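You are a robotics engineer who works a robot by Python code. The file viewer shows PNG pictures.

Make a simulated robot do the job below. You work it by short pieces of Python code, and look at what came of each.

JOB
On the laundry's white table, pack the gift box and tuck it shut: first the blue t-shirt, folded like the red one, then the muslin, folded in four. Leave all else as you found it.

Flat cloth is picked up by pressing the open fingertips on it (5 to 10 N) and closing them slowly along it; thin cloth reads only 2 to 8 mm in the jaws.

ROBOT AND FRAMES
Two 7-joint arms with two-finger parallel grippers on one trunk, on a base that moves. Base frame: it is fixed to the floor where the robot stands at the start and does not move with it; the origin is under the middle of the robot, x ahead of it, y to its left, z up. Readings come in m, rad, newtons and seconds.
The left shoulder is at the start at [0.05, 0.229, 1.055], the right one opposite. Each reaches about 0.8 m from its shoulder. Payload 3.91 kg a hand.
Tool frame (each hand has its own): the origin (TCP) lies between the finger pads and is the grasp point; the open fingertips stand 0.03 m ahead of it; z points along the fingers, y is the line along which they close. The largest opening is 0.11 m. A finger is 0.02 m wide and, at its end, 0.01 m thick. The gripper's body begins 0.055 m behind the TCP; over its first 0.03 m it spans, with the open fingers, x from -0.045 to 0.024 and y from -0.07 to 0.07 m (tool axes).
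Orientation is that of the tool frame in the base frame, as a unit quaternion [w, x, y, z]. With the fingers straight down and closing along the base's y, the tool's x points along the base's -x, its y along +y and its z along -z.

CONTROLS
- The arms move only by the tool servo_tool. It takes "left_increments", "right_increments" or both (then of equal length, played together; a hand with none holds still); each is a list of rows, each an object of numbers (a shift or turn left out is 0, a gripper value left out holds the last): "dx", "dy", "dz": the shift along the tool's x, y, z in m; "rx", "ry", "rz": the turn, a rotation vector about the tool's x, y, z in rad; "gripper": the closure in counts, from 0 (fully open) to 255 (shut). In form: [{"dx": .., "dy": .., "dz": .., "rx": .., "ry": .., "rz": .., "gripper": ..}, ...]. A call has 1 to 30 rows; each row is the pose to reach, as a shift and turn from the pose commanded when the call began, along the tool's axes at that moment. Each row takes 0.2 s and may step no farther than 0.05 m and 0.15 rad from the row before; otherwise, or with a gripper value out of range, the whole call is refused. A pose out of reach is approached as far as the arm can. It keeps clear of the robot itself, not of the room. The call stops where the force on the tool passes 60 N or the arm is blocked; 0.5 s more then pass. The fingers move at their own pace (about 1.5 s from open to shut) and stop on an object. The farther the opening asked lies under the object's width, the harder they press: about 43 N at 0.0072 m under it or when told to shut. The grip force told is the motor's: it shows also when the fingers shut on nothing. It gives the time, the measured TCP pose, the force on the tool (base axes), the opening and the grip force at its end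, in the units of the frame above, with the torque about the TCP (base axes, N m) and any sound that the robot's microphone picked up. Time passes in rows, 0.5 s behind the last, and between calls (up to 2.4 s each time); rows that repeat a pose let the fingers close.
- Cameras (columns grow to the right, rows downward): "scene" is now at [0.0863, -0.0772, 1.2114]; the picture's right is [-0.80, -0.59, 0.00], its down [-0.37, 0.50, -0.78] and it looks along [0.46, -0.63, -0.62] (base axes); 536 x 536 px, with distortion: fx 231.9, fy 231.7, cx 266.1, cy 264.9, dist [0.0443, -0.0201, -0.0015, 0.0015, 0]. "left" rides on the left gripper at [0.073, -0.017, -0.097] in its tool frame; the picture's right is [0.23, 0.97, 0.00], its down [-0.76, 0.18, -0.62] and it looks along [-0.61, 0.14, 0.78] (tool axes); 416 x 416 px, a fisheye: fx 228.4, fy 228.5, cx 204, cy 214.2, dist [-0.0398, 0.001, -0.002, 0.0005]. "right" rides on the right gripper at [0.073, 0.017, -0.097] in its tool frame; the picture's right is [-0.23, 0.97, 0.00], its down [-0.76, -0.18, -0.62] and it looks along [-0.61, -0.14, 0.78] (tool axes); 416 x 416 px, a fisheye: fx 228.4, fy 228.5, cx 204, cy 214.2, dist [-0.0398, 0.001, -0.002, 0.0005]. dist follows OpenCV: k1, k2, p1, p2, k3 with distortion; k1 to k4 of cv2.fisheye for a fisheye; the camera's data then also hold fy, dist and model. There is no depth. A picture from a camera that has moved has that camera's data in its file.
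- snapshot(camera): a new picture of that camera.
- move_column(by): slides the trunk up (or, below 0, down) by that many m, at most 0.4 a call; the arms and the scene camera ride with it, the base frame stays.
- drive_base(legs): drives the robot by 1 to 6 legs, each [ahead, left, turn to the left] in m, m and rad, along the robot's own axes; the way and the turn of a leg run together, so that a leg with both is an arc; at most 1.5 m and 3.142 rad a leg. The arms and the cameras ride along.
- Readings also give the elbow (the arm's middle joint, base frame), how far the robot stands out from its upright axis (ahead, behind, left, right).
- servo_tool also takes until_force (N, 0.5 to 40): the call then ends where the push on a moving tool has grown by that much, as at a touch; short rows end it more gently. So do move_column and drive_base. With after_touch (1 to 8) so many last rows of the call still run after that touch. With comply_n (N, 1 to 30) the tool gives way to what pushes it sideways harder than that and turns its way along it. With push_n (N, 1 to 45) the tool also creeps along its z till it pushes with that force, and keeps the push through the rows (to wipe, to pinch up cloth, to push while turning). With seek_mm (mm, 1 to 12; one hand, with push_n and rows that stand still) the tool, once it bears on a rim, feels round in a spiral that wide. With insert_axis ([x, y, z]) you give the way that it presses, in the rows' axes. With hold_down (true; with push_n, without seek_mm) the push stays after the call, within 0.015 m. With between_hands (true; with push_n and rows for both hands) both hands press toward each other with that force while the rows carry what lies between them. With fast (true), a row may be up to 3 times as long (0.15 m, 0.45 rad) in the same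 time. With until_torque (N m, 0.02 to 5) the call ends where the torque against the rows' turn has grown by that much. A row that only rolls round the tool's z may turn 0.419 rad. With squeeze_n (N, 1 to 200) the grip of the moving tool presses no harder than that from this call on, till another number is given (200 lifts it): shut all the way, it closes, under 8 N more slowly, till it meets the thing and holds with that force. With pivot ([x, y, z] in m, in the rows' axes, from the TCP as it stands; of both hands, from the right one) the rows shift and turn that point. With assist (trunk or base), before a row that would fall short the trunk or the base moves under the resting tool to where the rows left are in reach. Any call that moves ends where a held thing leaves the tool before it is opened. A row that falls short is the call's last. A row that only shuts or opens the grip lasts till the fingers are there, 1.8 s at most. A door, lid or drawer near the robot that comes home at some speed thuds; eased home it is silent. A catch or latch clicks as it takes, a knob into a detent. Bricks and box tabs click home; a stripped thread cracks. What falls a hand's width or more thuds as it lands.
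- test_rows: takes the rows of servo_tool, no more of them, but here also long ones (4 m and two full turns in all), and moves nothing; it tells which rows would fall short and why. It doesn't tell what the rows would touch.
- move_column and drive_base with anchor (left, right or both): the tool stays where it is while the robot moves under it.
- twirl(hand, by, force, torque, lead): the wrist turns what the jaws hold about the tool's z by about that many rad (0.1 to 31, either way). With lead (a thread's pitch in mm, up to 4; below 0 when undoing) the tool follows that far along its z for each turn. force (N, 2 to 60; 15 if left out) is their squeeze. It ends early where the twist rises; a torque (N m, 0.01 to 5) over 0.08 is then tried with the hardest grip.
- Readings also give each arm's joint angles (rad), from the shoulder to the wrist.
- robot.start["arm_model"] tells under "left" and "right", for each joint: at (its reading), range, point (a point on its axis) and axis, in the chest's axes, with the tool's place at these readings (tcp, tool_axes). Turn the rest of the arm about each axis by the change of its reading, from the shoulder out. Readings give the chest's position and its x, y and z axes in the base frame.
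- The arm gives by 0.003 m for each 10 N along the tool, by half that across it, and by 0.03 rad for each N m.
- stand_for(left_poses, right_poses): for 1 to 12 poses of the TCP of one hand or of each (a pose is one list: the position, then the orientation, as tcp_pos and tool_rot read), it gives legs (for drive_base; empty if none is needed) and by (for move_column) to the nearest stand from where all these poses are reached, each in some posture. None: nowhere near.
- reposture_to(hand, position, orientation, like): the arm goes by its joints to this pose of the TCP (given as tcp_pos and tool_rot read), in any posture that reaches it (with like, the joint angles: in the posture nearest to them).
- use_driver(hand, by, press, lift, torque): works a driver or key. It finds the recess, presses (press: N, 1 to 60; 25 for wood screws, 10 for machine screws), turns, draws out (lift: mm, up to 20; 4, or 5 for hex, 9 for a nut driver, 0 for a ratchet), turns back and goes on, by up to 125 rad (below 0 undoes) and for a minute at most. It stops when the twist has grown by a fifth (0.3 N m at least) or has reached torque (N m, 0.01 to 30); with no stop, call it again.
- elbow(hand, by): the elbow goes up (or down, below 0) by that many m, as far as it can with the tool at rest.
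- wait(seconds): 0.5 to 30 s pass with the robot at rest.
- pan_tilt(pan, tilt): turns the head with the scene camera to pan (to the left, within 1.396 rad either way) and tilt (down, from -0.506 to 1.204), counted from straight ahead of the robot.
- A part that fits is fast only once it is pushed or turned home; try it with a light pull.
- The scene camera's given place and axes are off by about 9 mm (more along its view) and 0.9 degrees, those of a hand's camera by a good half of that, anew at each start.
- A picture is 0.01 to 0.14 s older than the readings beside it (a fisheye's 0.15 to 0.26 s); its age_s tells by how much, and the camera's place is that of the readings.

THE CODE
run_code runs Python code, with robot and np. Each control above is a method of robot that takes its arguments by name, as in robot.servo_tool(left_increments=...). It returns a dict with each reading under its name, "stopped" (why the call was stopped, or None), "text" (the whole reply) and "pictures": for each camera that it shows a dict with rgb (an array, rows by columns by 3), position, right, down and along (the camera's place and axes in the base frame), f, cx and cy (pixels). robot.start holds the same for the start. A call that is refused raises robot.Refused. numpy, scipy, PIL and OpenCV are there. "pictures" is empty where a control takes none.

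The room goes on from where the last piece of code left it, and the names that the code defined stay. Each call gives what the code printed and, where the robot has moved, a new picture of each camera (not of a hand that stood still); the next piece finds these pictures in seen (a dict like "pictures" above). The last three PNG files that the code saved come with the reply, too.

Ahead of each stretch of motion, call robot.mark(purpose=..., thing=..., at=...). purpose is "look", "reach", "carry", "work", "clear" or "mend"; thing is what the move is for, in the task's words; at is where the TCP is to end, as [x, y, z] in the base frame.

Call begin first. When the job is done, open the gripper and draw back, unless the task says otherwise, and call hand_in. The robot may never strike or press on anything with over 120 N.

Request:
begin()

```text
The code runs in /workdir/runs/start0.
t: 0.0
left_tcp_pos: [0.4169, -0.0284, 1.008]
left_tool_rot: [0.002, -0.003, 1.0, 0.003]
left_force: [0.0, 0.0, 0.0]
left_moment: [0.0, 0.0, 0.0]
left_width: 0.11
left_gripper_force: 0.1
left_joint angles: [2.054, 0.155, -1.707, 1.517, -1.094, 1.55, -1.812]
left_elbow: [0.3249, 0.257, 1.196]
right_tcp_pos: [0.2798, -0.3922, 0.9401]
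right_tool_rot: [0.004, 0.002, 1.0, -0.002]
right_force: [0.0, 0.0, 0.0]
right_moment: [0.0, 0.0, 0.0]
right_width: 0.11
right_gripper_force: 0.1
right_joint angles: [0.73, 1.854, -0.557, 2.283, -1.293, 1.573, -2.597]
right_elbow: [0.0119, -0.53, 1.1231]
trunk travel left (down, up): [-0.275, 0.228]
robot x, y, heading: [-0.001, -0.001, 0.002]
stands out: [0.46, 0.3, 0.31, 0.6]
chest position: [-0.0, 0.0, 1.0547]
chest axes: [[1.0, 0.0, 0.0], [0.0, 1.0, 0.0], [0.0, 0.0, 1.0]]
head pan, tilt: [-0.935, 0.674]
at 0 s; pictures: scene, right, left
```

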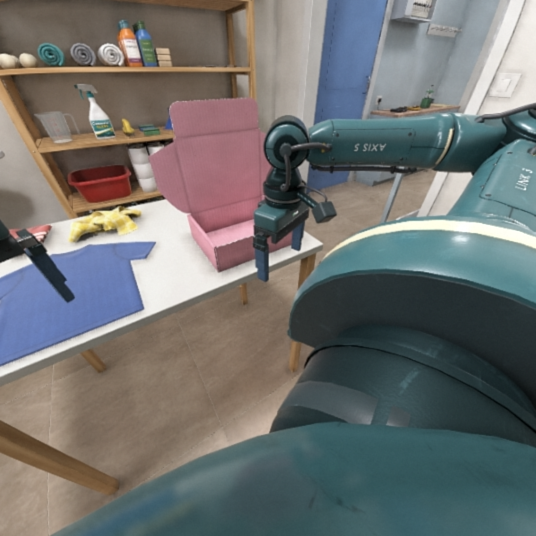

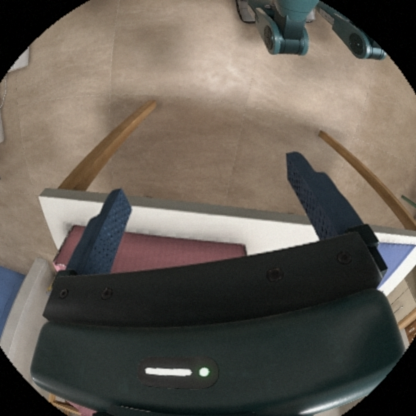

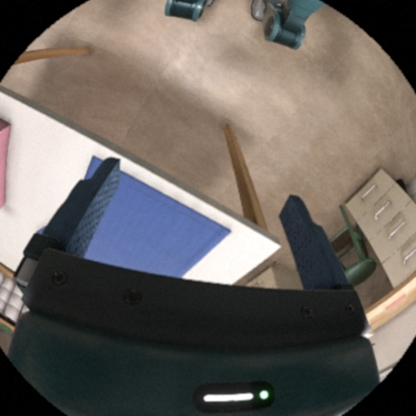

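```python
import cv2, json
from PIL import Image
print(robot.start.keys())
for k,v in robot.start['pictures'].items():
    print(k, {a:(b if a!='rgb' else b.shape) for a,b in v.items()})
print(json.dumps(robot.start['arm_model'], default=lambda o: np.array(o).tolist()))
def save(pic, name, s=2, crop=None):
    im = pic['rgb'] if isinstance(pic, dict) else pic
    if crop is not None:
        x0,y0,x1,y1=crop; im=im[y0:y1,x0:x1]
    im=cv2.resize(im,None,fx=s,fy=s,interpolation=cv2.INTER_CUBIC)
    Image.fromarray(im).save(name)
save(robot.start['pictures']['scene'],'a.png',3,(0,60,340,400))
print([m for m in dir(robot) if not m.startswith('_')])
```

```text
dict_keys(['stopped', 'text', 't', 'left_tcp_pos', 'left_tool_rot', 'left_force', 'left_moment', 'left_width', 'left_gripper_force', 'left_joint angles', 'left_elbow', 'right_tcp_pos', 'right_tool_rot', 'right_force', 'right_moment', 'right_width', 'right_gripper_force', 'right_joint angles', 'right_elbow', 'trunk travel left (down, up)', 'robot x, y, heading', 'stands out', 'chest position', 'chest axes', 'head pan, tilt', 'pictures', 'arm_model'])
scene {'position': array([ 0.0863, -0.0772,  1.2114]), 'right': array([-0.8046, -0.5938,  0.    ]), 'down': array([-0.3707,  0.5022, -0.7813]), 'along': array([ 0.464 , -0.6286, -0.6242]), 'f': 231.9, 'cx': 266.1, 'cy': 264.9, 'fy': 231.7, 'dist': array([ 0.0443, -0.0201, -0.0015,  0.0015,  0.    ]), 'model': 'radial', 'age_s': 0.048, 'rgb': (536, 536, 3)}
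right {'position': array([ 0.2066, -0.3748,  1.0366]), 'right': array([ 0.231 ,  0.973 , -0.0011]), 'down': array([ 0.7563, -0.1789,  0.6294]), 'along': array([ 0.6121, -0.1462, -0.7771]), 'f': 228.4, 'cx': 204.0, 'cy': 214.2, 'fy': 228.5, 'dist': array([-0.0398,  0.001 , -0.002 ,  0.0005]), 'model': 'fisheye', 'age_s': 0.168, 'rgb': (416, 416, 3)}
left {'position': array([ 0.3426, -0.0468,  1.1063]), 'right': array([-0.2342,  0.9721,  0.0037]), 'down': array([0.7579, 0.1803, 0.6269]), 'along': array([ 0.6088,  0.1497, -0.779 ]), 'f': 228.4, 'cx': 204.0, 'cy': 214.2, 'fy': 228.5, 'dist': array([-0.0398,  0.001 , -0.002 ,  0.0005]), 'model': 'fisheye', 'age_s': 0.19, 'rgb': (416, 416, 3)}
{"left": {"at": [2.0546, 0.15464, -1.70763, 1.51582, -1.09467, 1.55055, -1.81183], "range": [[-1.15192, 2.96706], [-0.40143, 2.56563], [-2.56563, 2.56563], [0.03491, 2.51327], [-2.86234, 2.86234], [-2.00713, 2.00713], [-3.00197, 3.00197]], "point": [[0.05, 0.1646, 0.0], [0.05, 0.229, 0.0], [0.1313, 0.2433, 0.0427], [0.3251, 0.2572, 0.1415], [0.366, 0.1683, 0.1484], [0.4162, -0.0294, 0.1434], [0.4164, -0.0291, 0.0884]], "axis": [[0.0, -1.0, 0.0], [-0.4651, 0.0, 0.8852], [-0.8747, -0.154, -0.4596], [0.4422, 0.1348, -0.8867], [-0.2462, 0.9689, 0.0245], [0.9692, 0.2462, 0.0039], [-0.0028, -0.0051, 1.0]], "slides": [false, false, false, false, false, false, false], "tcp": [0.4168, -0.0284, -0.0466], "tool_axes": [[-1.0, -0.0078, -0.0028], [-0.0078, 1.0, 0.005], [0.0028, 0.0051, -1.0]]}, "right": {"at": [0.72902, 1.85337, -0.55746, 2.28237, -1.29364, 1.57219, -2.5967], "range": [[-1.15192, 2.96706], [-0.40143, 2.56563], [-2.56563, 2.56563], [0.03491, 2.51327], [-2.86234, 2.86234], [-2.00713, 2.00713], [-3.00197, 3.00197]], "point": [[0.05, -0.1646, 0.0], [0.05, -0.229, 0.0], [0.0327, -0.3183,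 0.0193], [0.0119, -0.5297, 0.0682], [0.104, -0.4967, 0.0743], [0.2788, -0.3915, 0.0754], [0.2792, -0.3917, 0.0204]], "axis": [[0.0, -1.0, 0.0], [-0.7458, 0.0, -0.6662], [-0.1857, -0.9604, 0.2079], [-0.1483, 0.2366, 0.9602], [0.8569, 0.5154, 0.0054], [-0.5154, 0.8569, -0.0058], [0.0064, -0.0029, -1.0]], "slides": [false, false, false, false, false, false, false], "tcp": [0.28, -0.3921, -0.1146], "tool_axes": [[-1.0, 0.0033, -0.0064], [0.0034, 1.0, -0.0029], [0.0064, -0.0029, -1.0]]}}
['Refused', 'start']
at 0 s; pictures: a.png
```

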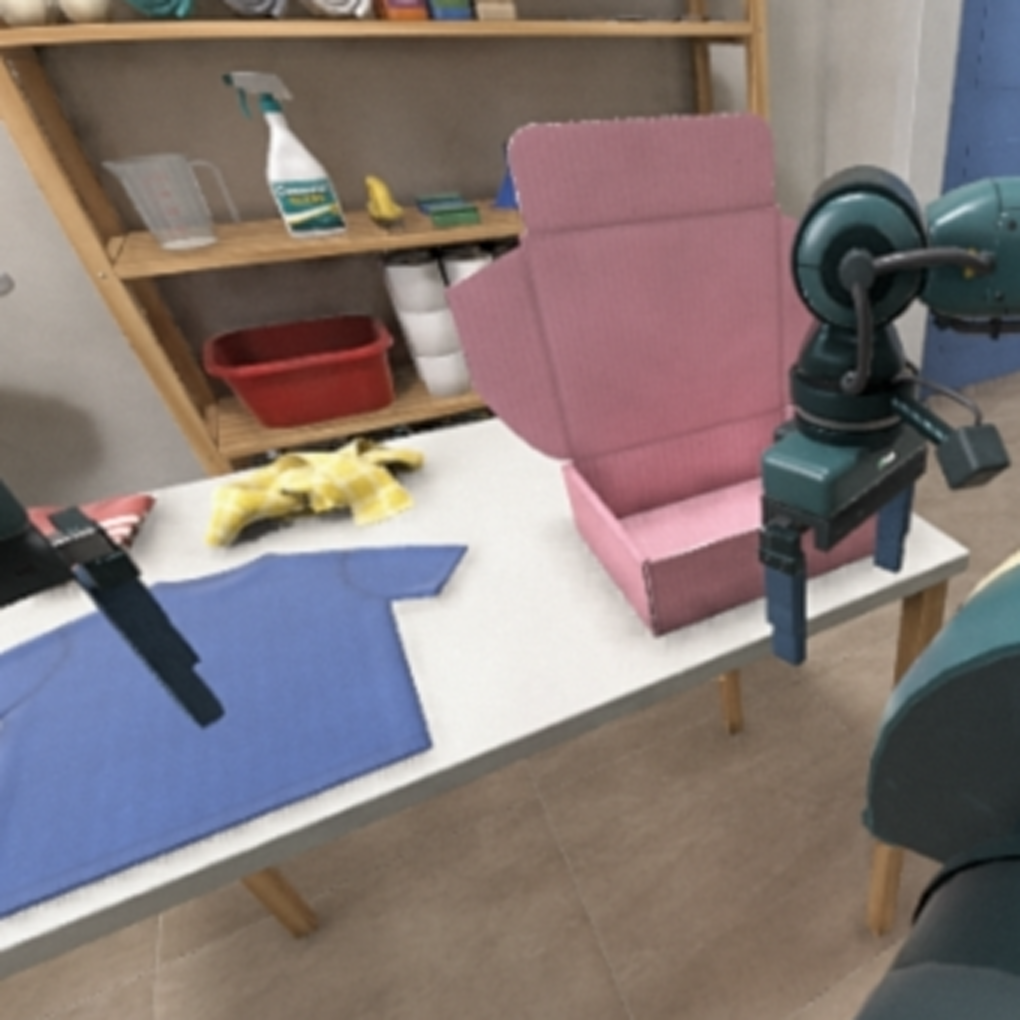

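```python
robot.mark(purpose="look", thing="the white table", at=[0.4169,-0.0284,1.008])
r=robot.pan_tilt(pan=-0.15, tilt=0.75)
print(r['text'])
p=robot.snapshot(camera='scene')
print(p.keys())
P0=p['pictures']['scene']
save(P0,'a.png',2)
```

```text
t: 1.5
left_tcp_pos: [0.4169, -0.0284, 1.008]
left_tool_rot: [0.002, -0.003, 1.0, 0.003]
left_force: [0.0, 0.0, 0.0]
left_moment: [0.0, -0.01, 0.0]
left_width: 0.11
left_gripper_force: 0.1
left_joint angles: [2.054, 0.155, -1.707, 1.517, -1.094, 1.55, -1.812]
left_elbow: [0.3249, 0.257, 1.196]
right_tcp_pos: [0.2798, -0.3922, 0.9401]
right_tool_rot: [0.004, 0.002, 1.0, -0.002]
right_force: [-0.2, 0.2, -0.2]
right_moment: [-0.02, -0.02, 0.0]
right_width: 0.11
right_gripper_force: 0.1
right_joint angles: [0.73, 1.854, -0.557, 2.283, -1.293, 1.573, -2.597]
right_elbow: [0.0119, -0.53, 1.1231]
trunk travel left (down, up): [-0.275, 0.228]
robot x, y, heading: [-0.001, -0.001, 0.002]
stands out: [0.46, 0.3, 0.31, 0.6]
chest position: [-0.0, 0.0, 1.0547]
chest axes: [[1.0, 0.0, 0.0], [0.0, 1.0, 0.0], [0.0, 0.0, 1.0]]
head pan, tilt: [-0.15, 0.749]
dict_keys(['stopped', 'text', 'taken', 'pictures'])
at 2 s; pictures: scene, a.png
```

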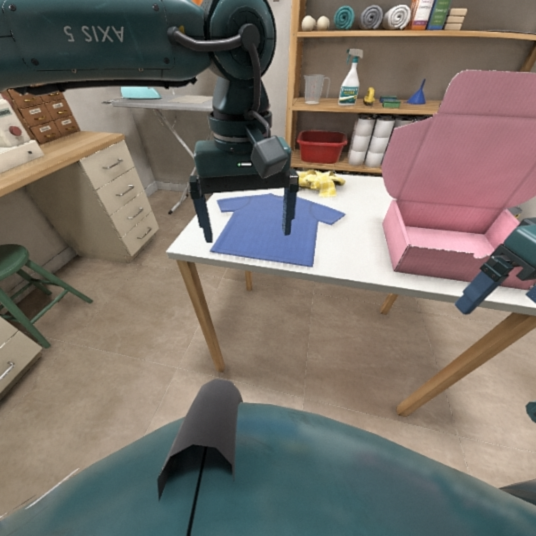

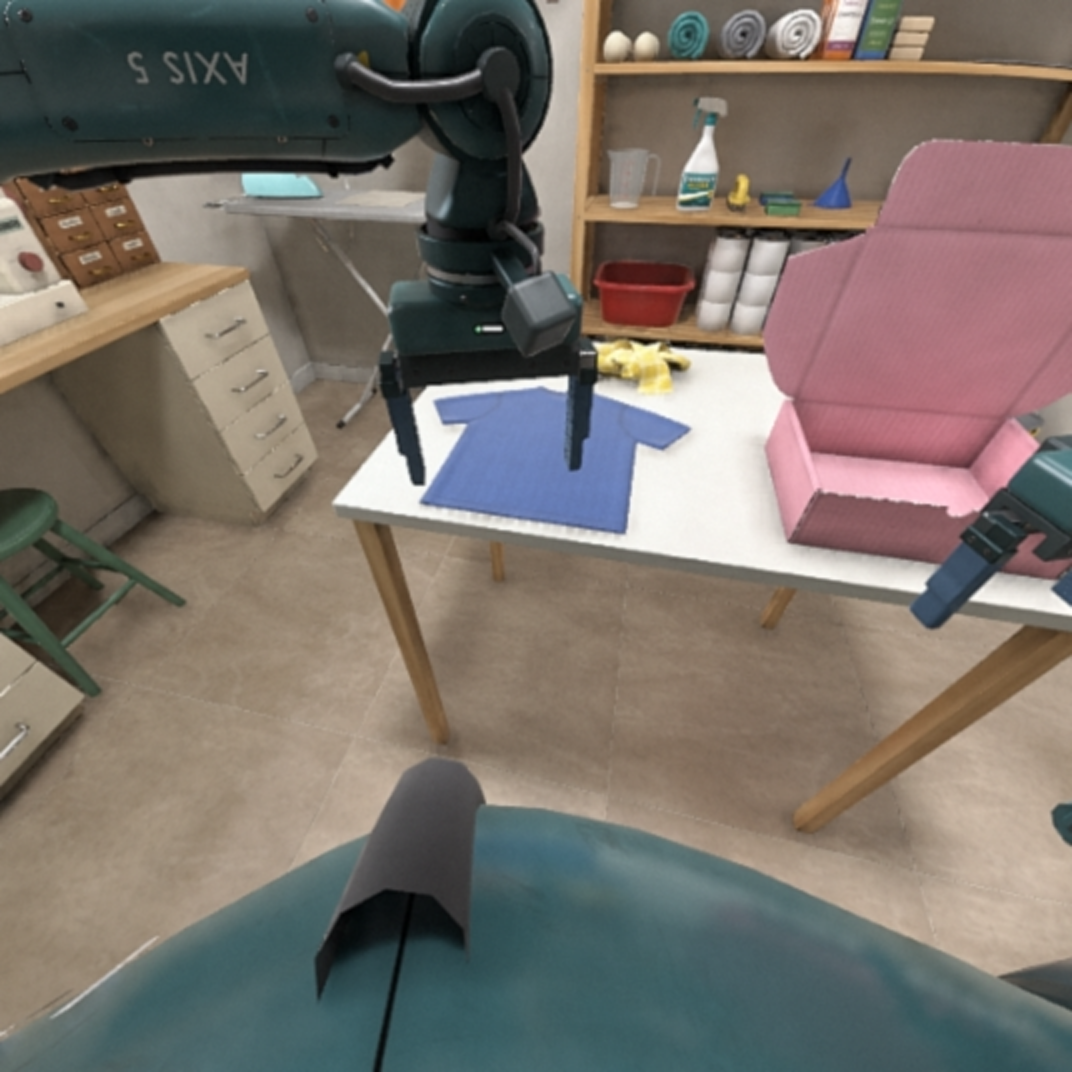

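```python
from scipy.spatial.transform import Rotation as Rot
def Kof(p): return np.array([[p['f'],0,p['cx']],[0,p.get('fy',p['f']),p['cy']],[0,0,1.]])
def Rof(p): return np.array([p['right'],p['down'],p['along']]).T
def ray(p,uv):
    uv=np.array(uv,float).reshape(-1,1,2)
    if p['model']=='fisheye':
        x=(uv[:,0,0]-p['cx'])/p['f']; y=(uv[:,0,1]-p['cy'])/p['fy']
        td=np.hypot(x,y); th=td.copy(); k=p['dist']
        for i in range(30):
            th=td/(1+k[0]*th**2+k[1]*th**4+k[2]*th**6+k[3]*th**8)
        s=np.sin(th)/np.maximum(td,1e-9)
        d=np.stack([x*s,y*s,np.cos(th)],1)
    else:
        n=cv2.undistortPointsIter(uv,Kof(p),np.array(p['dist']),None,None,(3,100,1e-9)).reshape(-1,2)
        d=np.c_[n,np.ones(len(n))]
    d=d@Rof(p).T
    return d/np.linalg.norm(d,axis=1,keepdims=True)
def proj(p,X):
    X=np.array(X,float).reshape(-1,3)
    c=(X-p['position'])@Rof(p)
    if p['model']=='fisheye':
        r=np.hypot(c[:,0],c[:,1]); th=np.arctan2(r,c[:,2]); k=p['dist']
        td=th*(1+k[0]*th**2+k[1]*th**4+k[2]*th**6+k[3]*th**8)
        s=td/np.maximum(r,1e-9)
        return np.c_[p['cx']+p['f']*c[:,0]*s,p['cy']+p['fy']*c[:,1]*s]
    z=np.maximum(c[:,2],1e-3)
    x=c[:,0]/z;y=c[:,1]/z;k1,k2,p1,p2,k3=p['dist'];r2=x*x+y*y
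    f=1+k1*r2+k2*r2**2+k3*r2**3
    xd=x*f+2*p1*x*y+p2*(r2+2*x*x); yd=y*f+p1*(r2+2*y*y)+2*p2*x*y
    out=np.c_[p['cx']+p['f']*xd,p['cy']+p['fy']*yd]
    out[(c[:,2]<0.02)|(r2>3.2)]=-1000
    return out
def onz(p,uv,z):
    d=ray(p,uv); t=(z-p['position'][2])/d[:,2]
    return p['position']+d*t[:,None]
def tri(obs):
    A=np.zeros((3,3));b=np.zeros(3);L=[]
    for p,uv in obs:
        d=ray(p,uv)[0]; M=np.eye(3)-np.outer(d,d); A+=M; b+=M@p['position']; L.append((M,p['position']))
    X=np.linalg.solve(A,b)
    return X,[round(float(np.linalg.norm(M@(X-o))),4) for M,o in L]
np.set_printoptions(precision=4,suppress=True)
S=robot.start['pictures']
save(S['left'],'a.png',3);save(S['right'],'b.png',3);save(P0,'c.png',4,(150,150,400,300))
```

```text
at 2 s; pictures: a.png, b.png, c.png
```

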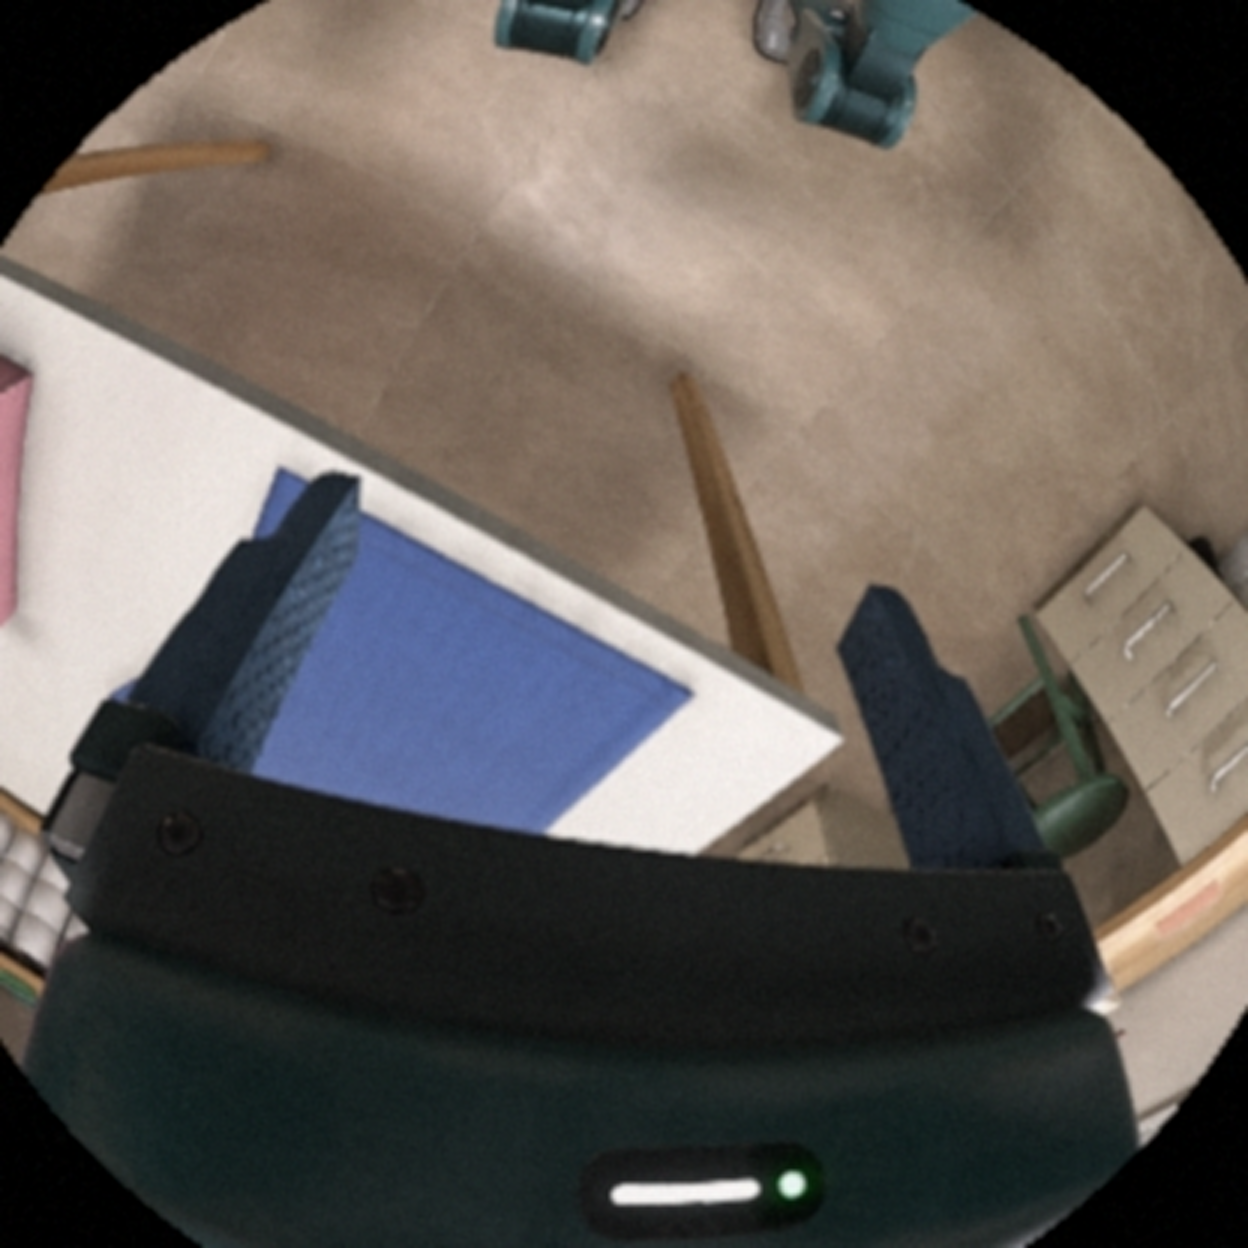

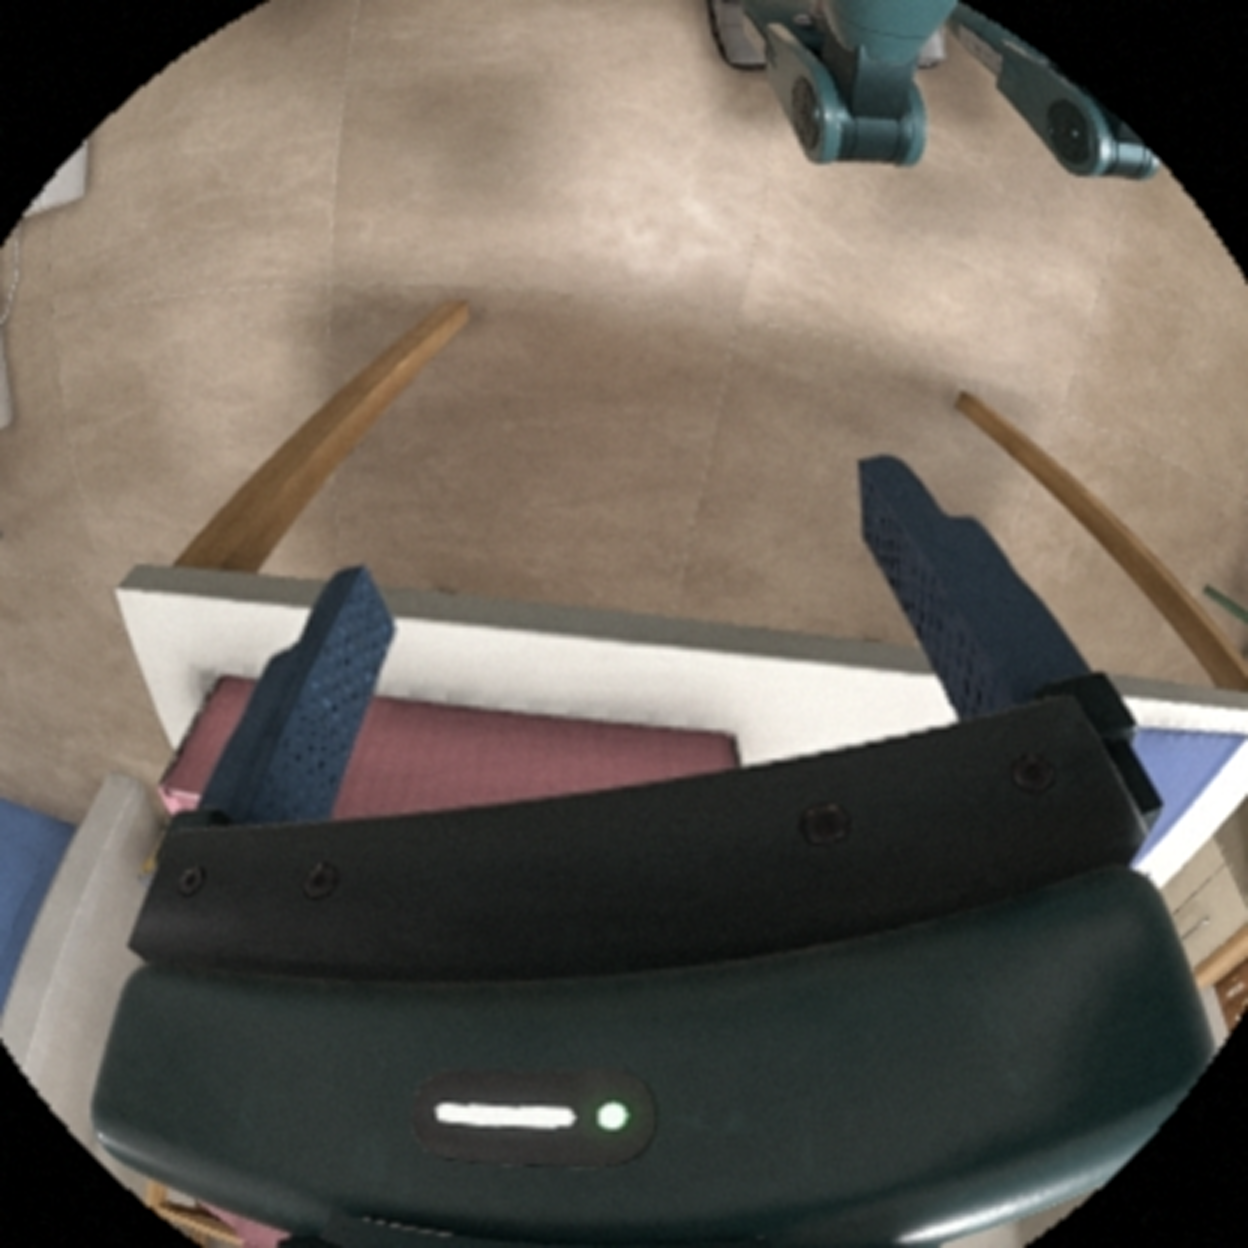

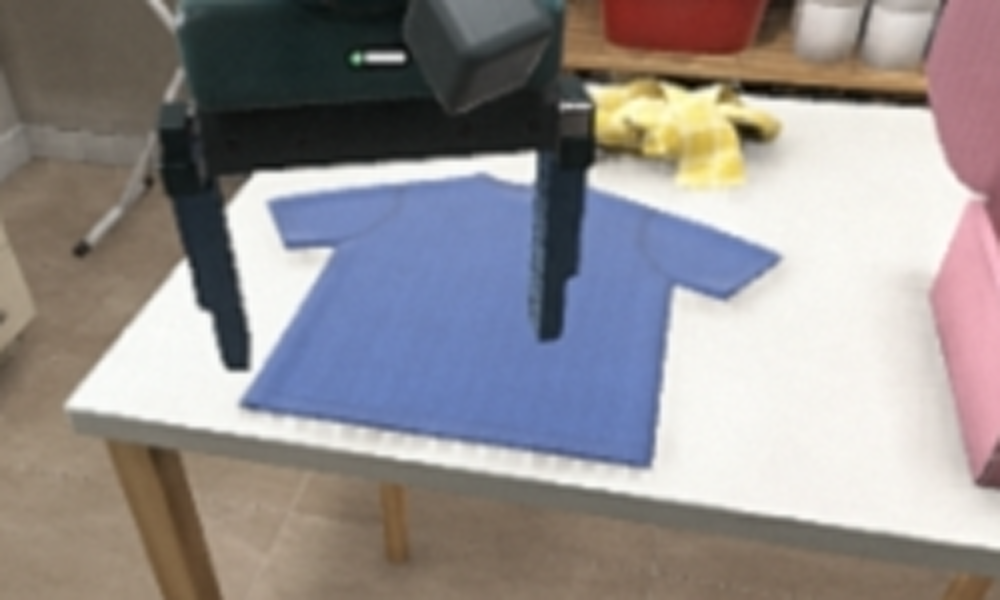

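```python
def c3(x,y,s=3,o=(0,0)): return ((x+0.5)/s-0.5+o[0],(y+0.5)/s-0.5+o[1])
print('table FL',tri([(S['left'],c3(845,741)),(P0,c3(65,408,4,(150,150)))]))
print('hem L',tri([(S['left'],c3(694,694)),(P0,c3(241,405,4,(150,150)))]))
print('hem R',tri([(S['left'],c3(279,467)),(P0,c3(651,466,4,(150,150))),(S['scene'],c3(432,747,3,(0,60)))]))
print('table FR',tri([(S['right'],c3(118,589)),(S['scene'],c3(968,551,3,(0,60)))]))
print('box FL bottom',tri([(S['right'],c3(735,735)),(S['scene'],c3(657,635,3,(0,60))),(P0,c3(789,541,2))]))
```

```text
table FL (array([0.603 , 0.1669, 0.8292]), [0.0014, 0.0014])
hem L (array([0.574 , 0.0555, 0.8421]), [0.0017, 0.0017])
hem R (array([ 0.4997, -0.1838,  0.8215]), [0.007, 0.005, 0.0065])
table FR (array([ 0.2618, -0.5487,  0.8933]), [0.0004, 0.0004])
box FL bottom (array([ 0.4637, -0.3747,  0.8133]), [0.0089, 0.0052, 0.0066])
at 2 s; pictures: none, as the robot has not moved
```

```python
ZT=0.83
def ortho(p,z,x0,x1,y0,y1,res=0.001,name=None,grid=0.05,T=None,pts=None):
    # picture: up = +x, left = +y  (in the frame T=(origin xy, angle) if given)
    xs=np.arange(x1,x0,-res); ys=np.arange(y1,y0,-res)
    Y,X=np.meshgrid(ys,xs)
    if T is not None:
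        c,s=np.cos(T[2]),np.sin(T[2]); X,Y=T[0]+c*X-s*Y,T[1]+s*X+c*Y
    uv=proj(p,np.c_[X.ravel(),Y.ravel(),np.full(X.size,z)]).astype(np.float32).reshape(X.shape+(2,))
    im=cv2.remap(p['rgb'],uv[...,0],uv[...,1],cv2.INTER_CUBIC)
    raw=im.copy()
    if grid:
        ov=im.copy()
        for gx in np.arange(np.ceil(x0/grid)*grid,x1,grid):
            r=int(round((x1-gx)/res)); cv2.line(ov,(0,r),(im.shape[1],r),(0,0,0),1)
        for gy in np.arange(np.ceil(y0/grid)*grid,y1,grid):
            c=int(round((y1-gy)/res)); cv2.line(ov,(c,0),(c,im.shape[0]),(0,0,0),1)
        im=cv2.addWeighted(ov,0.25,im,0.75,0)
        for gx in np.arange(np.ceil(x0/grid)*grid,x1,grid):
            r=int(round((x1-gx)/res)); cv2.putText(im,'%.2f'%gx,(2,r-2),0,0.4,(255,0,0),1)
        for gy in np.arange(np.ceil(y0/grid)*grid,y1,grid):
            c=int(round((y1-gy)/res)); cv2.putText(im,'%.2f'%gy,(c+2,12),0,0.4,(255,0,0),1)
    if pts is not None:
        for q in pts: cv2.circle(im,(int(round((y1-q[1])/res)),int(round((x1-q[0])/res))),3,(0,255,0),-1)
    if name: Image.fromarray(im).save(name)
    return raw
ortho(P0,ZT,0.25,1.25,-0.95,0.3,0.001,'a.png',0.1)
ortho(S['scene'],ZT,0.25,1.25,-0.95,0.3,0.001,'b.png',0.1)
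ortho(S['right'],ZT,0.25,1.25,-0.95,0.3,0.001,'c.png',0.1);
```

```text
at 2 s; pictures: a.png, b.png, c.png
```

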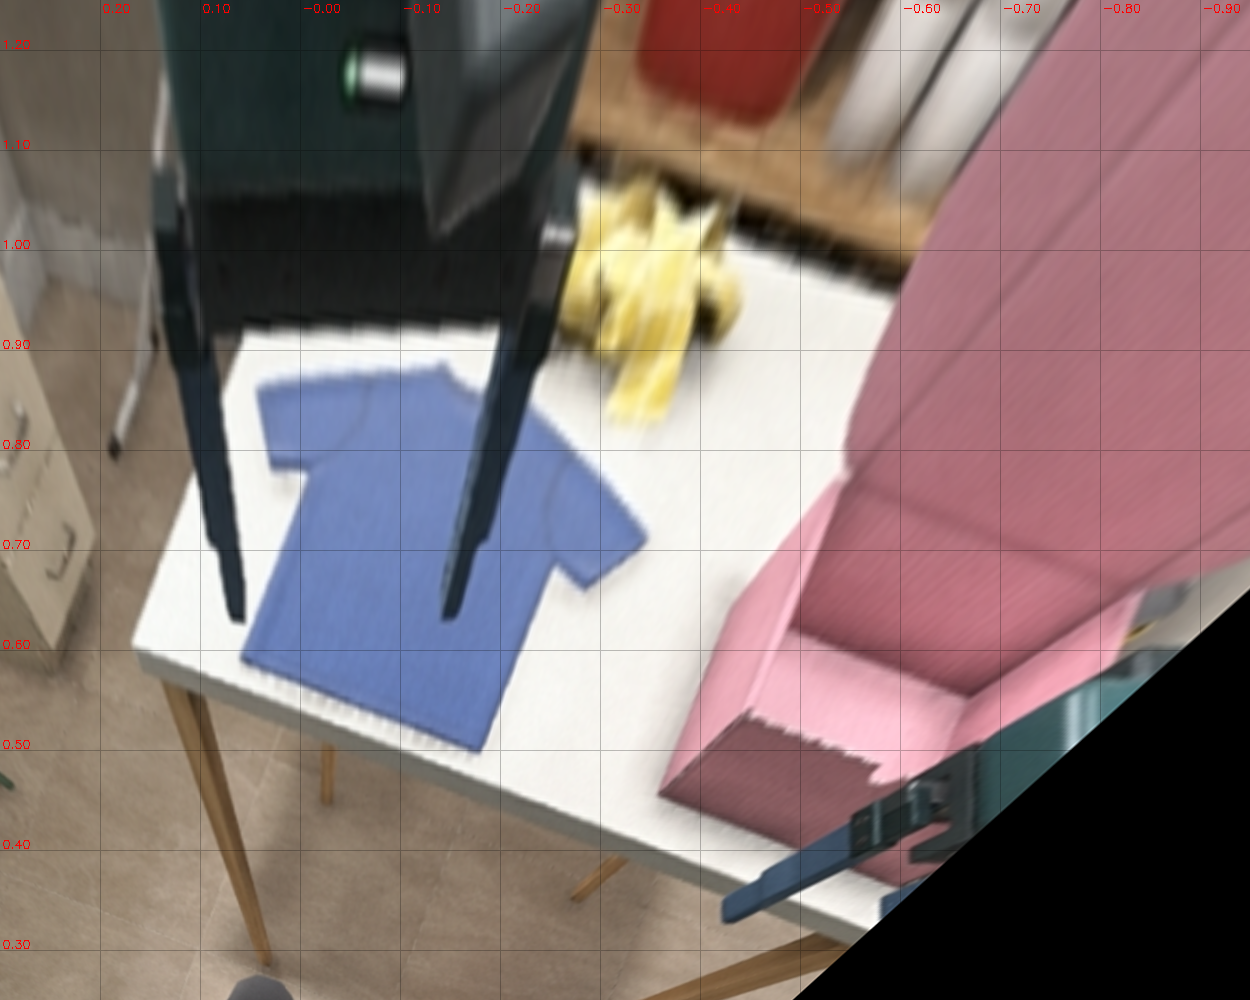

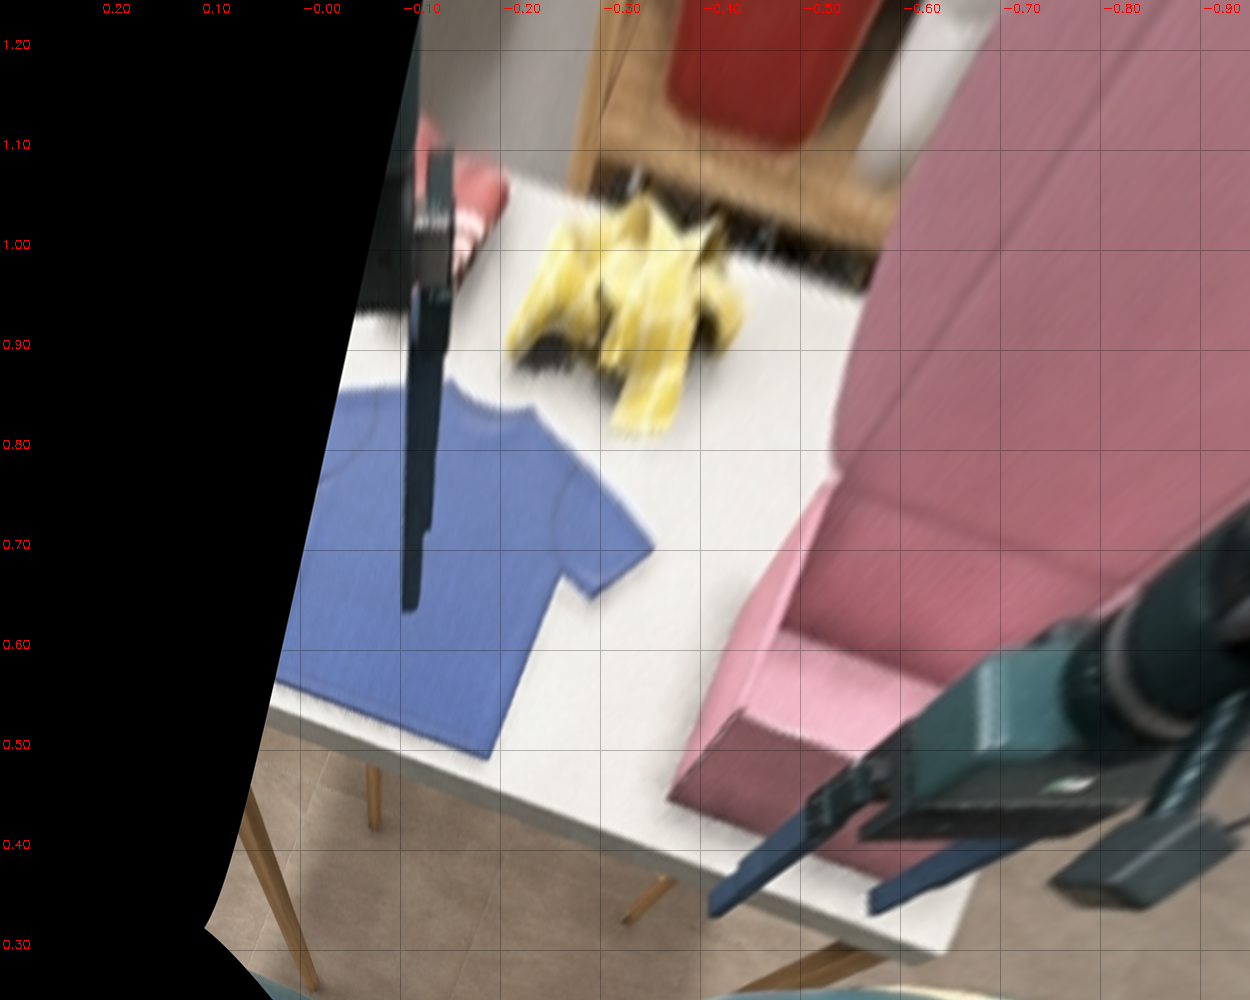

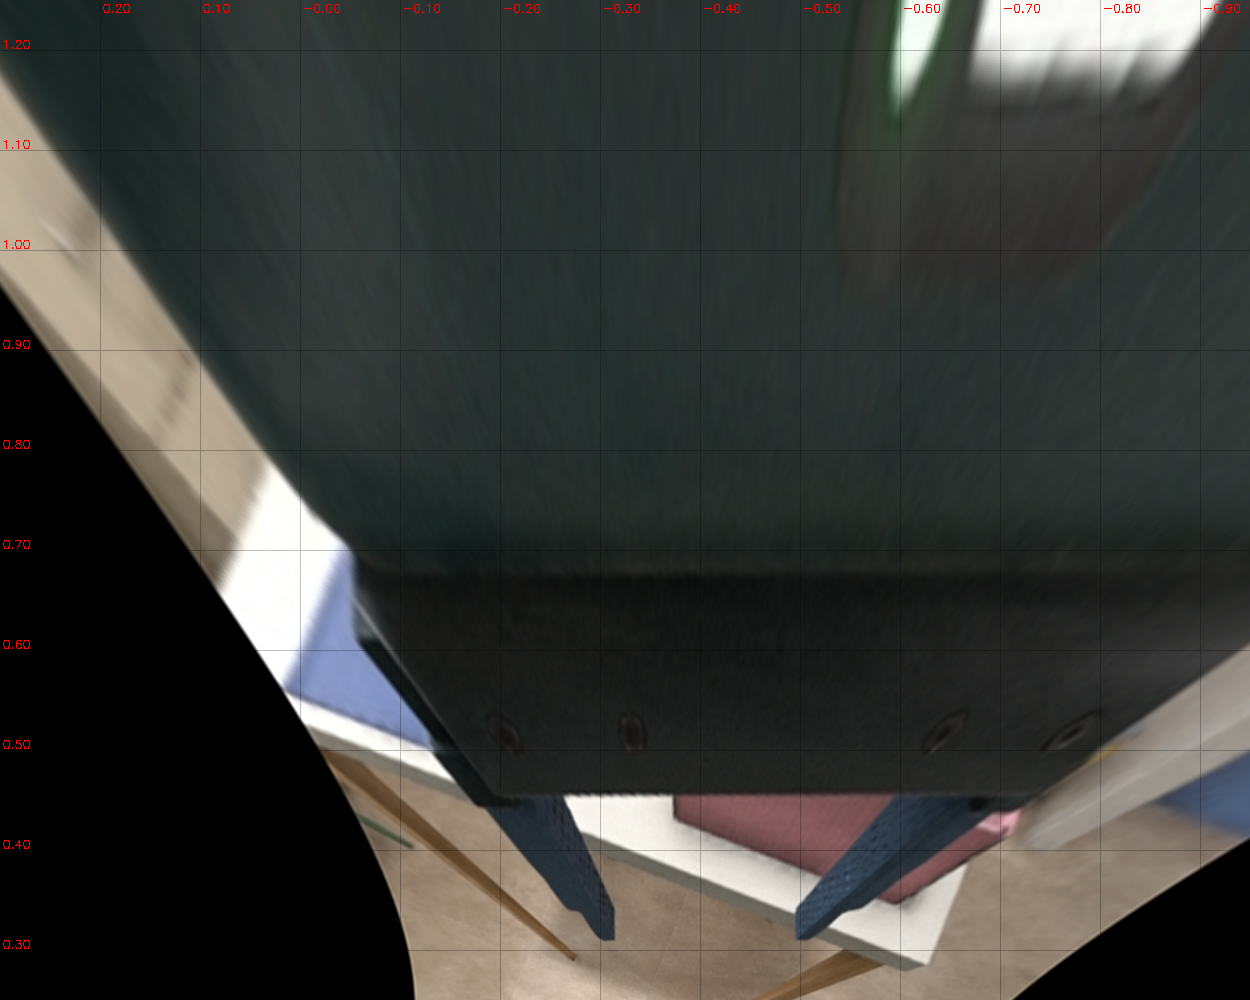

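```python
def q2R(q): return Rot.from_quat([q[1],q[2],q[3],q[0]]).as_matrix()
def R2q(R):
    q=Rot.from_matrix(R).as_quat(); return [float(q[3]),float(q[0]),float(q[1]),float(q[2])]
ST={'r':r}
def upd(r):
    ST['r']=r; return r
def pose(h):
    r=ST['r']; return np.array(r[h+'_tcp_pos'],float), q2R(r[h+'_tool_rot'])
def brief(r=None):
    r=r or ST['r']
    print('t',r['t'],'stopped',r['stopped'],'base',r['robot x, y, heading'],'chest z',r['chest position'][2])
    for h in ('left','right'):
        print(' ',h,np.array(r[h+'_tcp_pos']),'F',r[h+'_force'],'w',r[h+'_width'],'gf',r[h+'_gripper_force'],'elb',r[h+'_elbow'])
    known=('t:','left_','right_','trunk','robot x','stands','chest','head')
    for l in r['text'].split('\n'):
        if not l.startswith(known): print('  >>',l)
def snap(c='scene'): return robot.snapshot(camera=c)['pictures'][c]
robot.mark(purpose="look", thing="the red t-shirt and the table", at=[0.4169,-0.0284,1.208])
r=upd(robot.move_column(by=0.2)); brief()
P1=snap(); save(P1,'a.png',3,(130,120,536,420))
```

```text
t 4.5 stopped None base [-0.001, -0.001, 0.002] chest z 1.255
  left [ 0.4166 -0.0286  1.2074] F [0.1, 0.1, -0.1] w 0.11 gf 0.1 elb [0.3261, 0.257, 1.3961]
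  right [ 0.2798 -0.3921  1.1396] F [0.0, -0.1, 0.0] w 0.11 gf 0.0 elb [0.012, -0.53, 1.322]
at 5 s; pictures: scene, right, left, a.png
```

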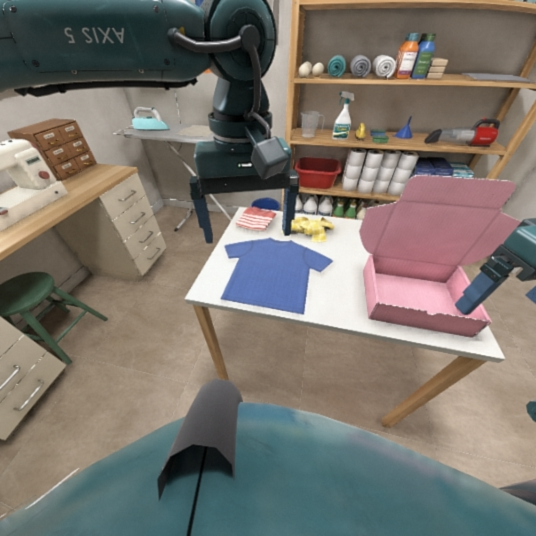

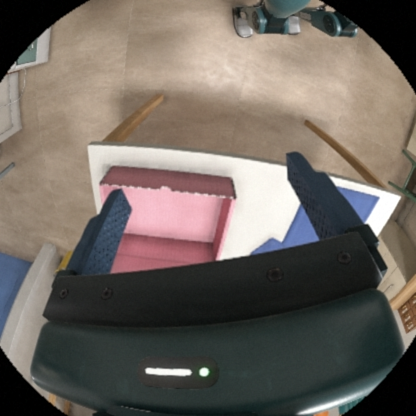

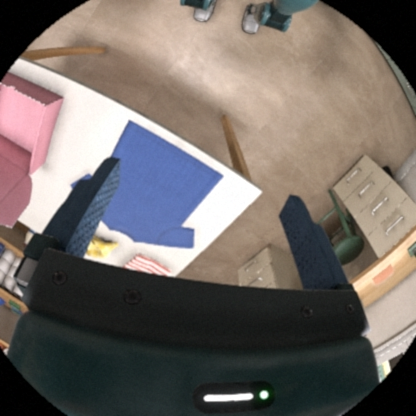

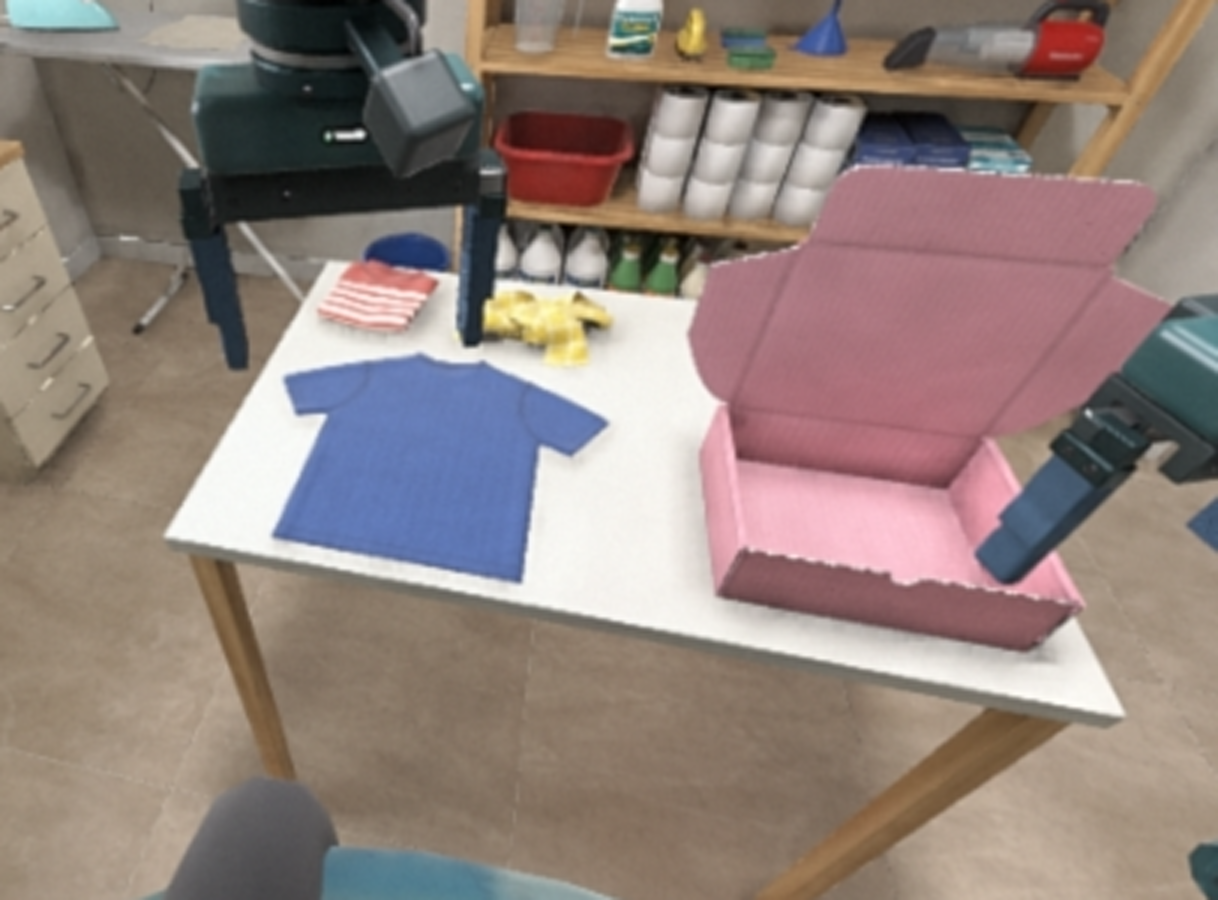

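```python
L1=seen['left'];R1=seen['right']
o=(130,120)
print('table FL',tri([(P1,c3(166,538,3,o)),(P0,c3(65,408,4,(150,150))),(S['left'],c3(845,741))]))
print('hem L',tri([(P1,c3(274,536,3,o)),(P0,c3(241,405,4,(150,150))),(S['left'],c3(694,694))]))
print('hem R',tri([(P1,c3(522,582,3,o)),(P0,c3(651,466,4,(150,150))),(S['left'],c3(279,467))]))
print('table FR',tri([(P1,c3(1124,716,3,o)),(S['right'],c3(118,589)),(S['scene'],c3(968,551,3,(0,60)))]))
save(L1,'a.png',4,(0,40,300,300)); save(R1,'b.png',4,(70,120,416,300))
save(P1,'c.png',10,(220,195,345,255))
```

```text
table FL (array([0.6126, 0.1707, 0.8239]), [0.0051, 0.0005, 0.0046])
hem L (array([0.5902, 0.0585, 0.8311]), [0.0067, 0.0007, 0.0062])
hem R (array([ 0.4975, -0.1792,  0.8303]), [0.0071, 0.0011, 0.0078])
table FR (array([ 0.2963, -0.638 ,  0.8283]), [0.0079, 0.0097, 0.0043])
at 5 s; pictures: a.png, b.png, c.png
```

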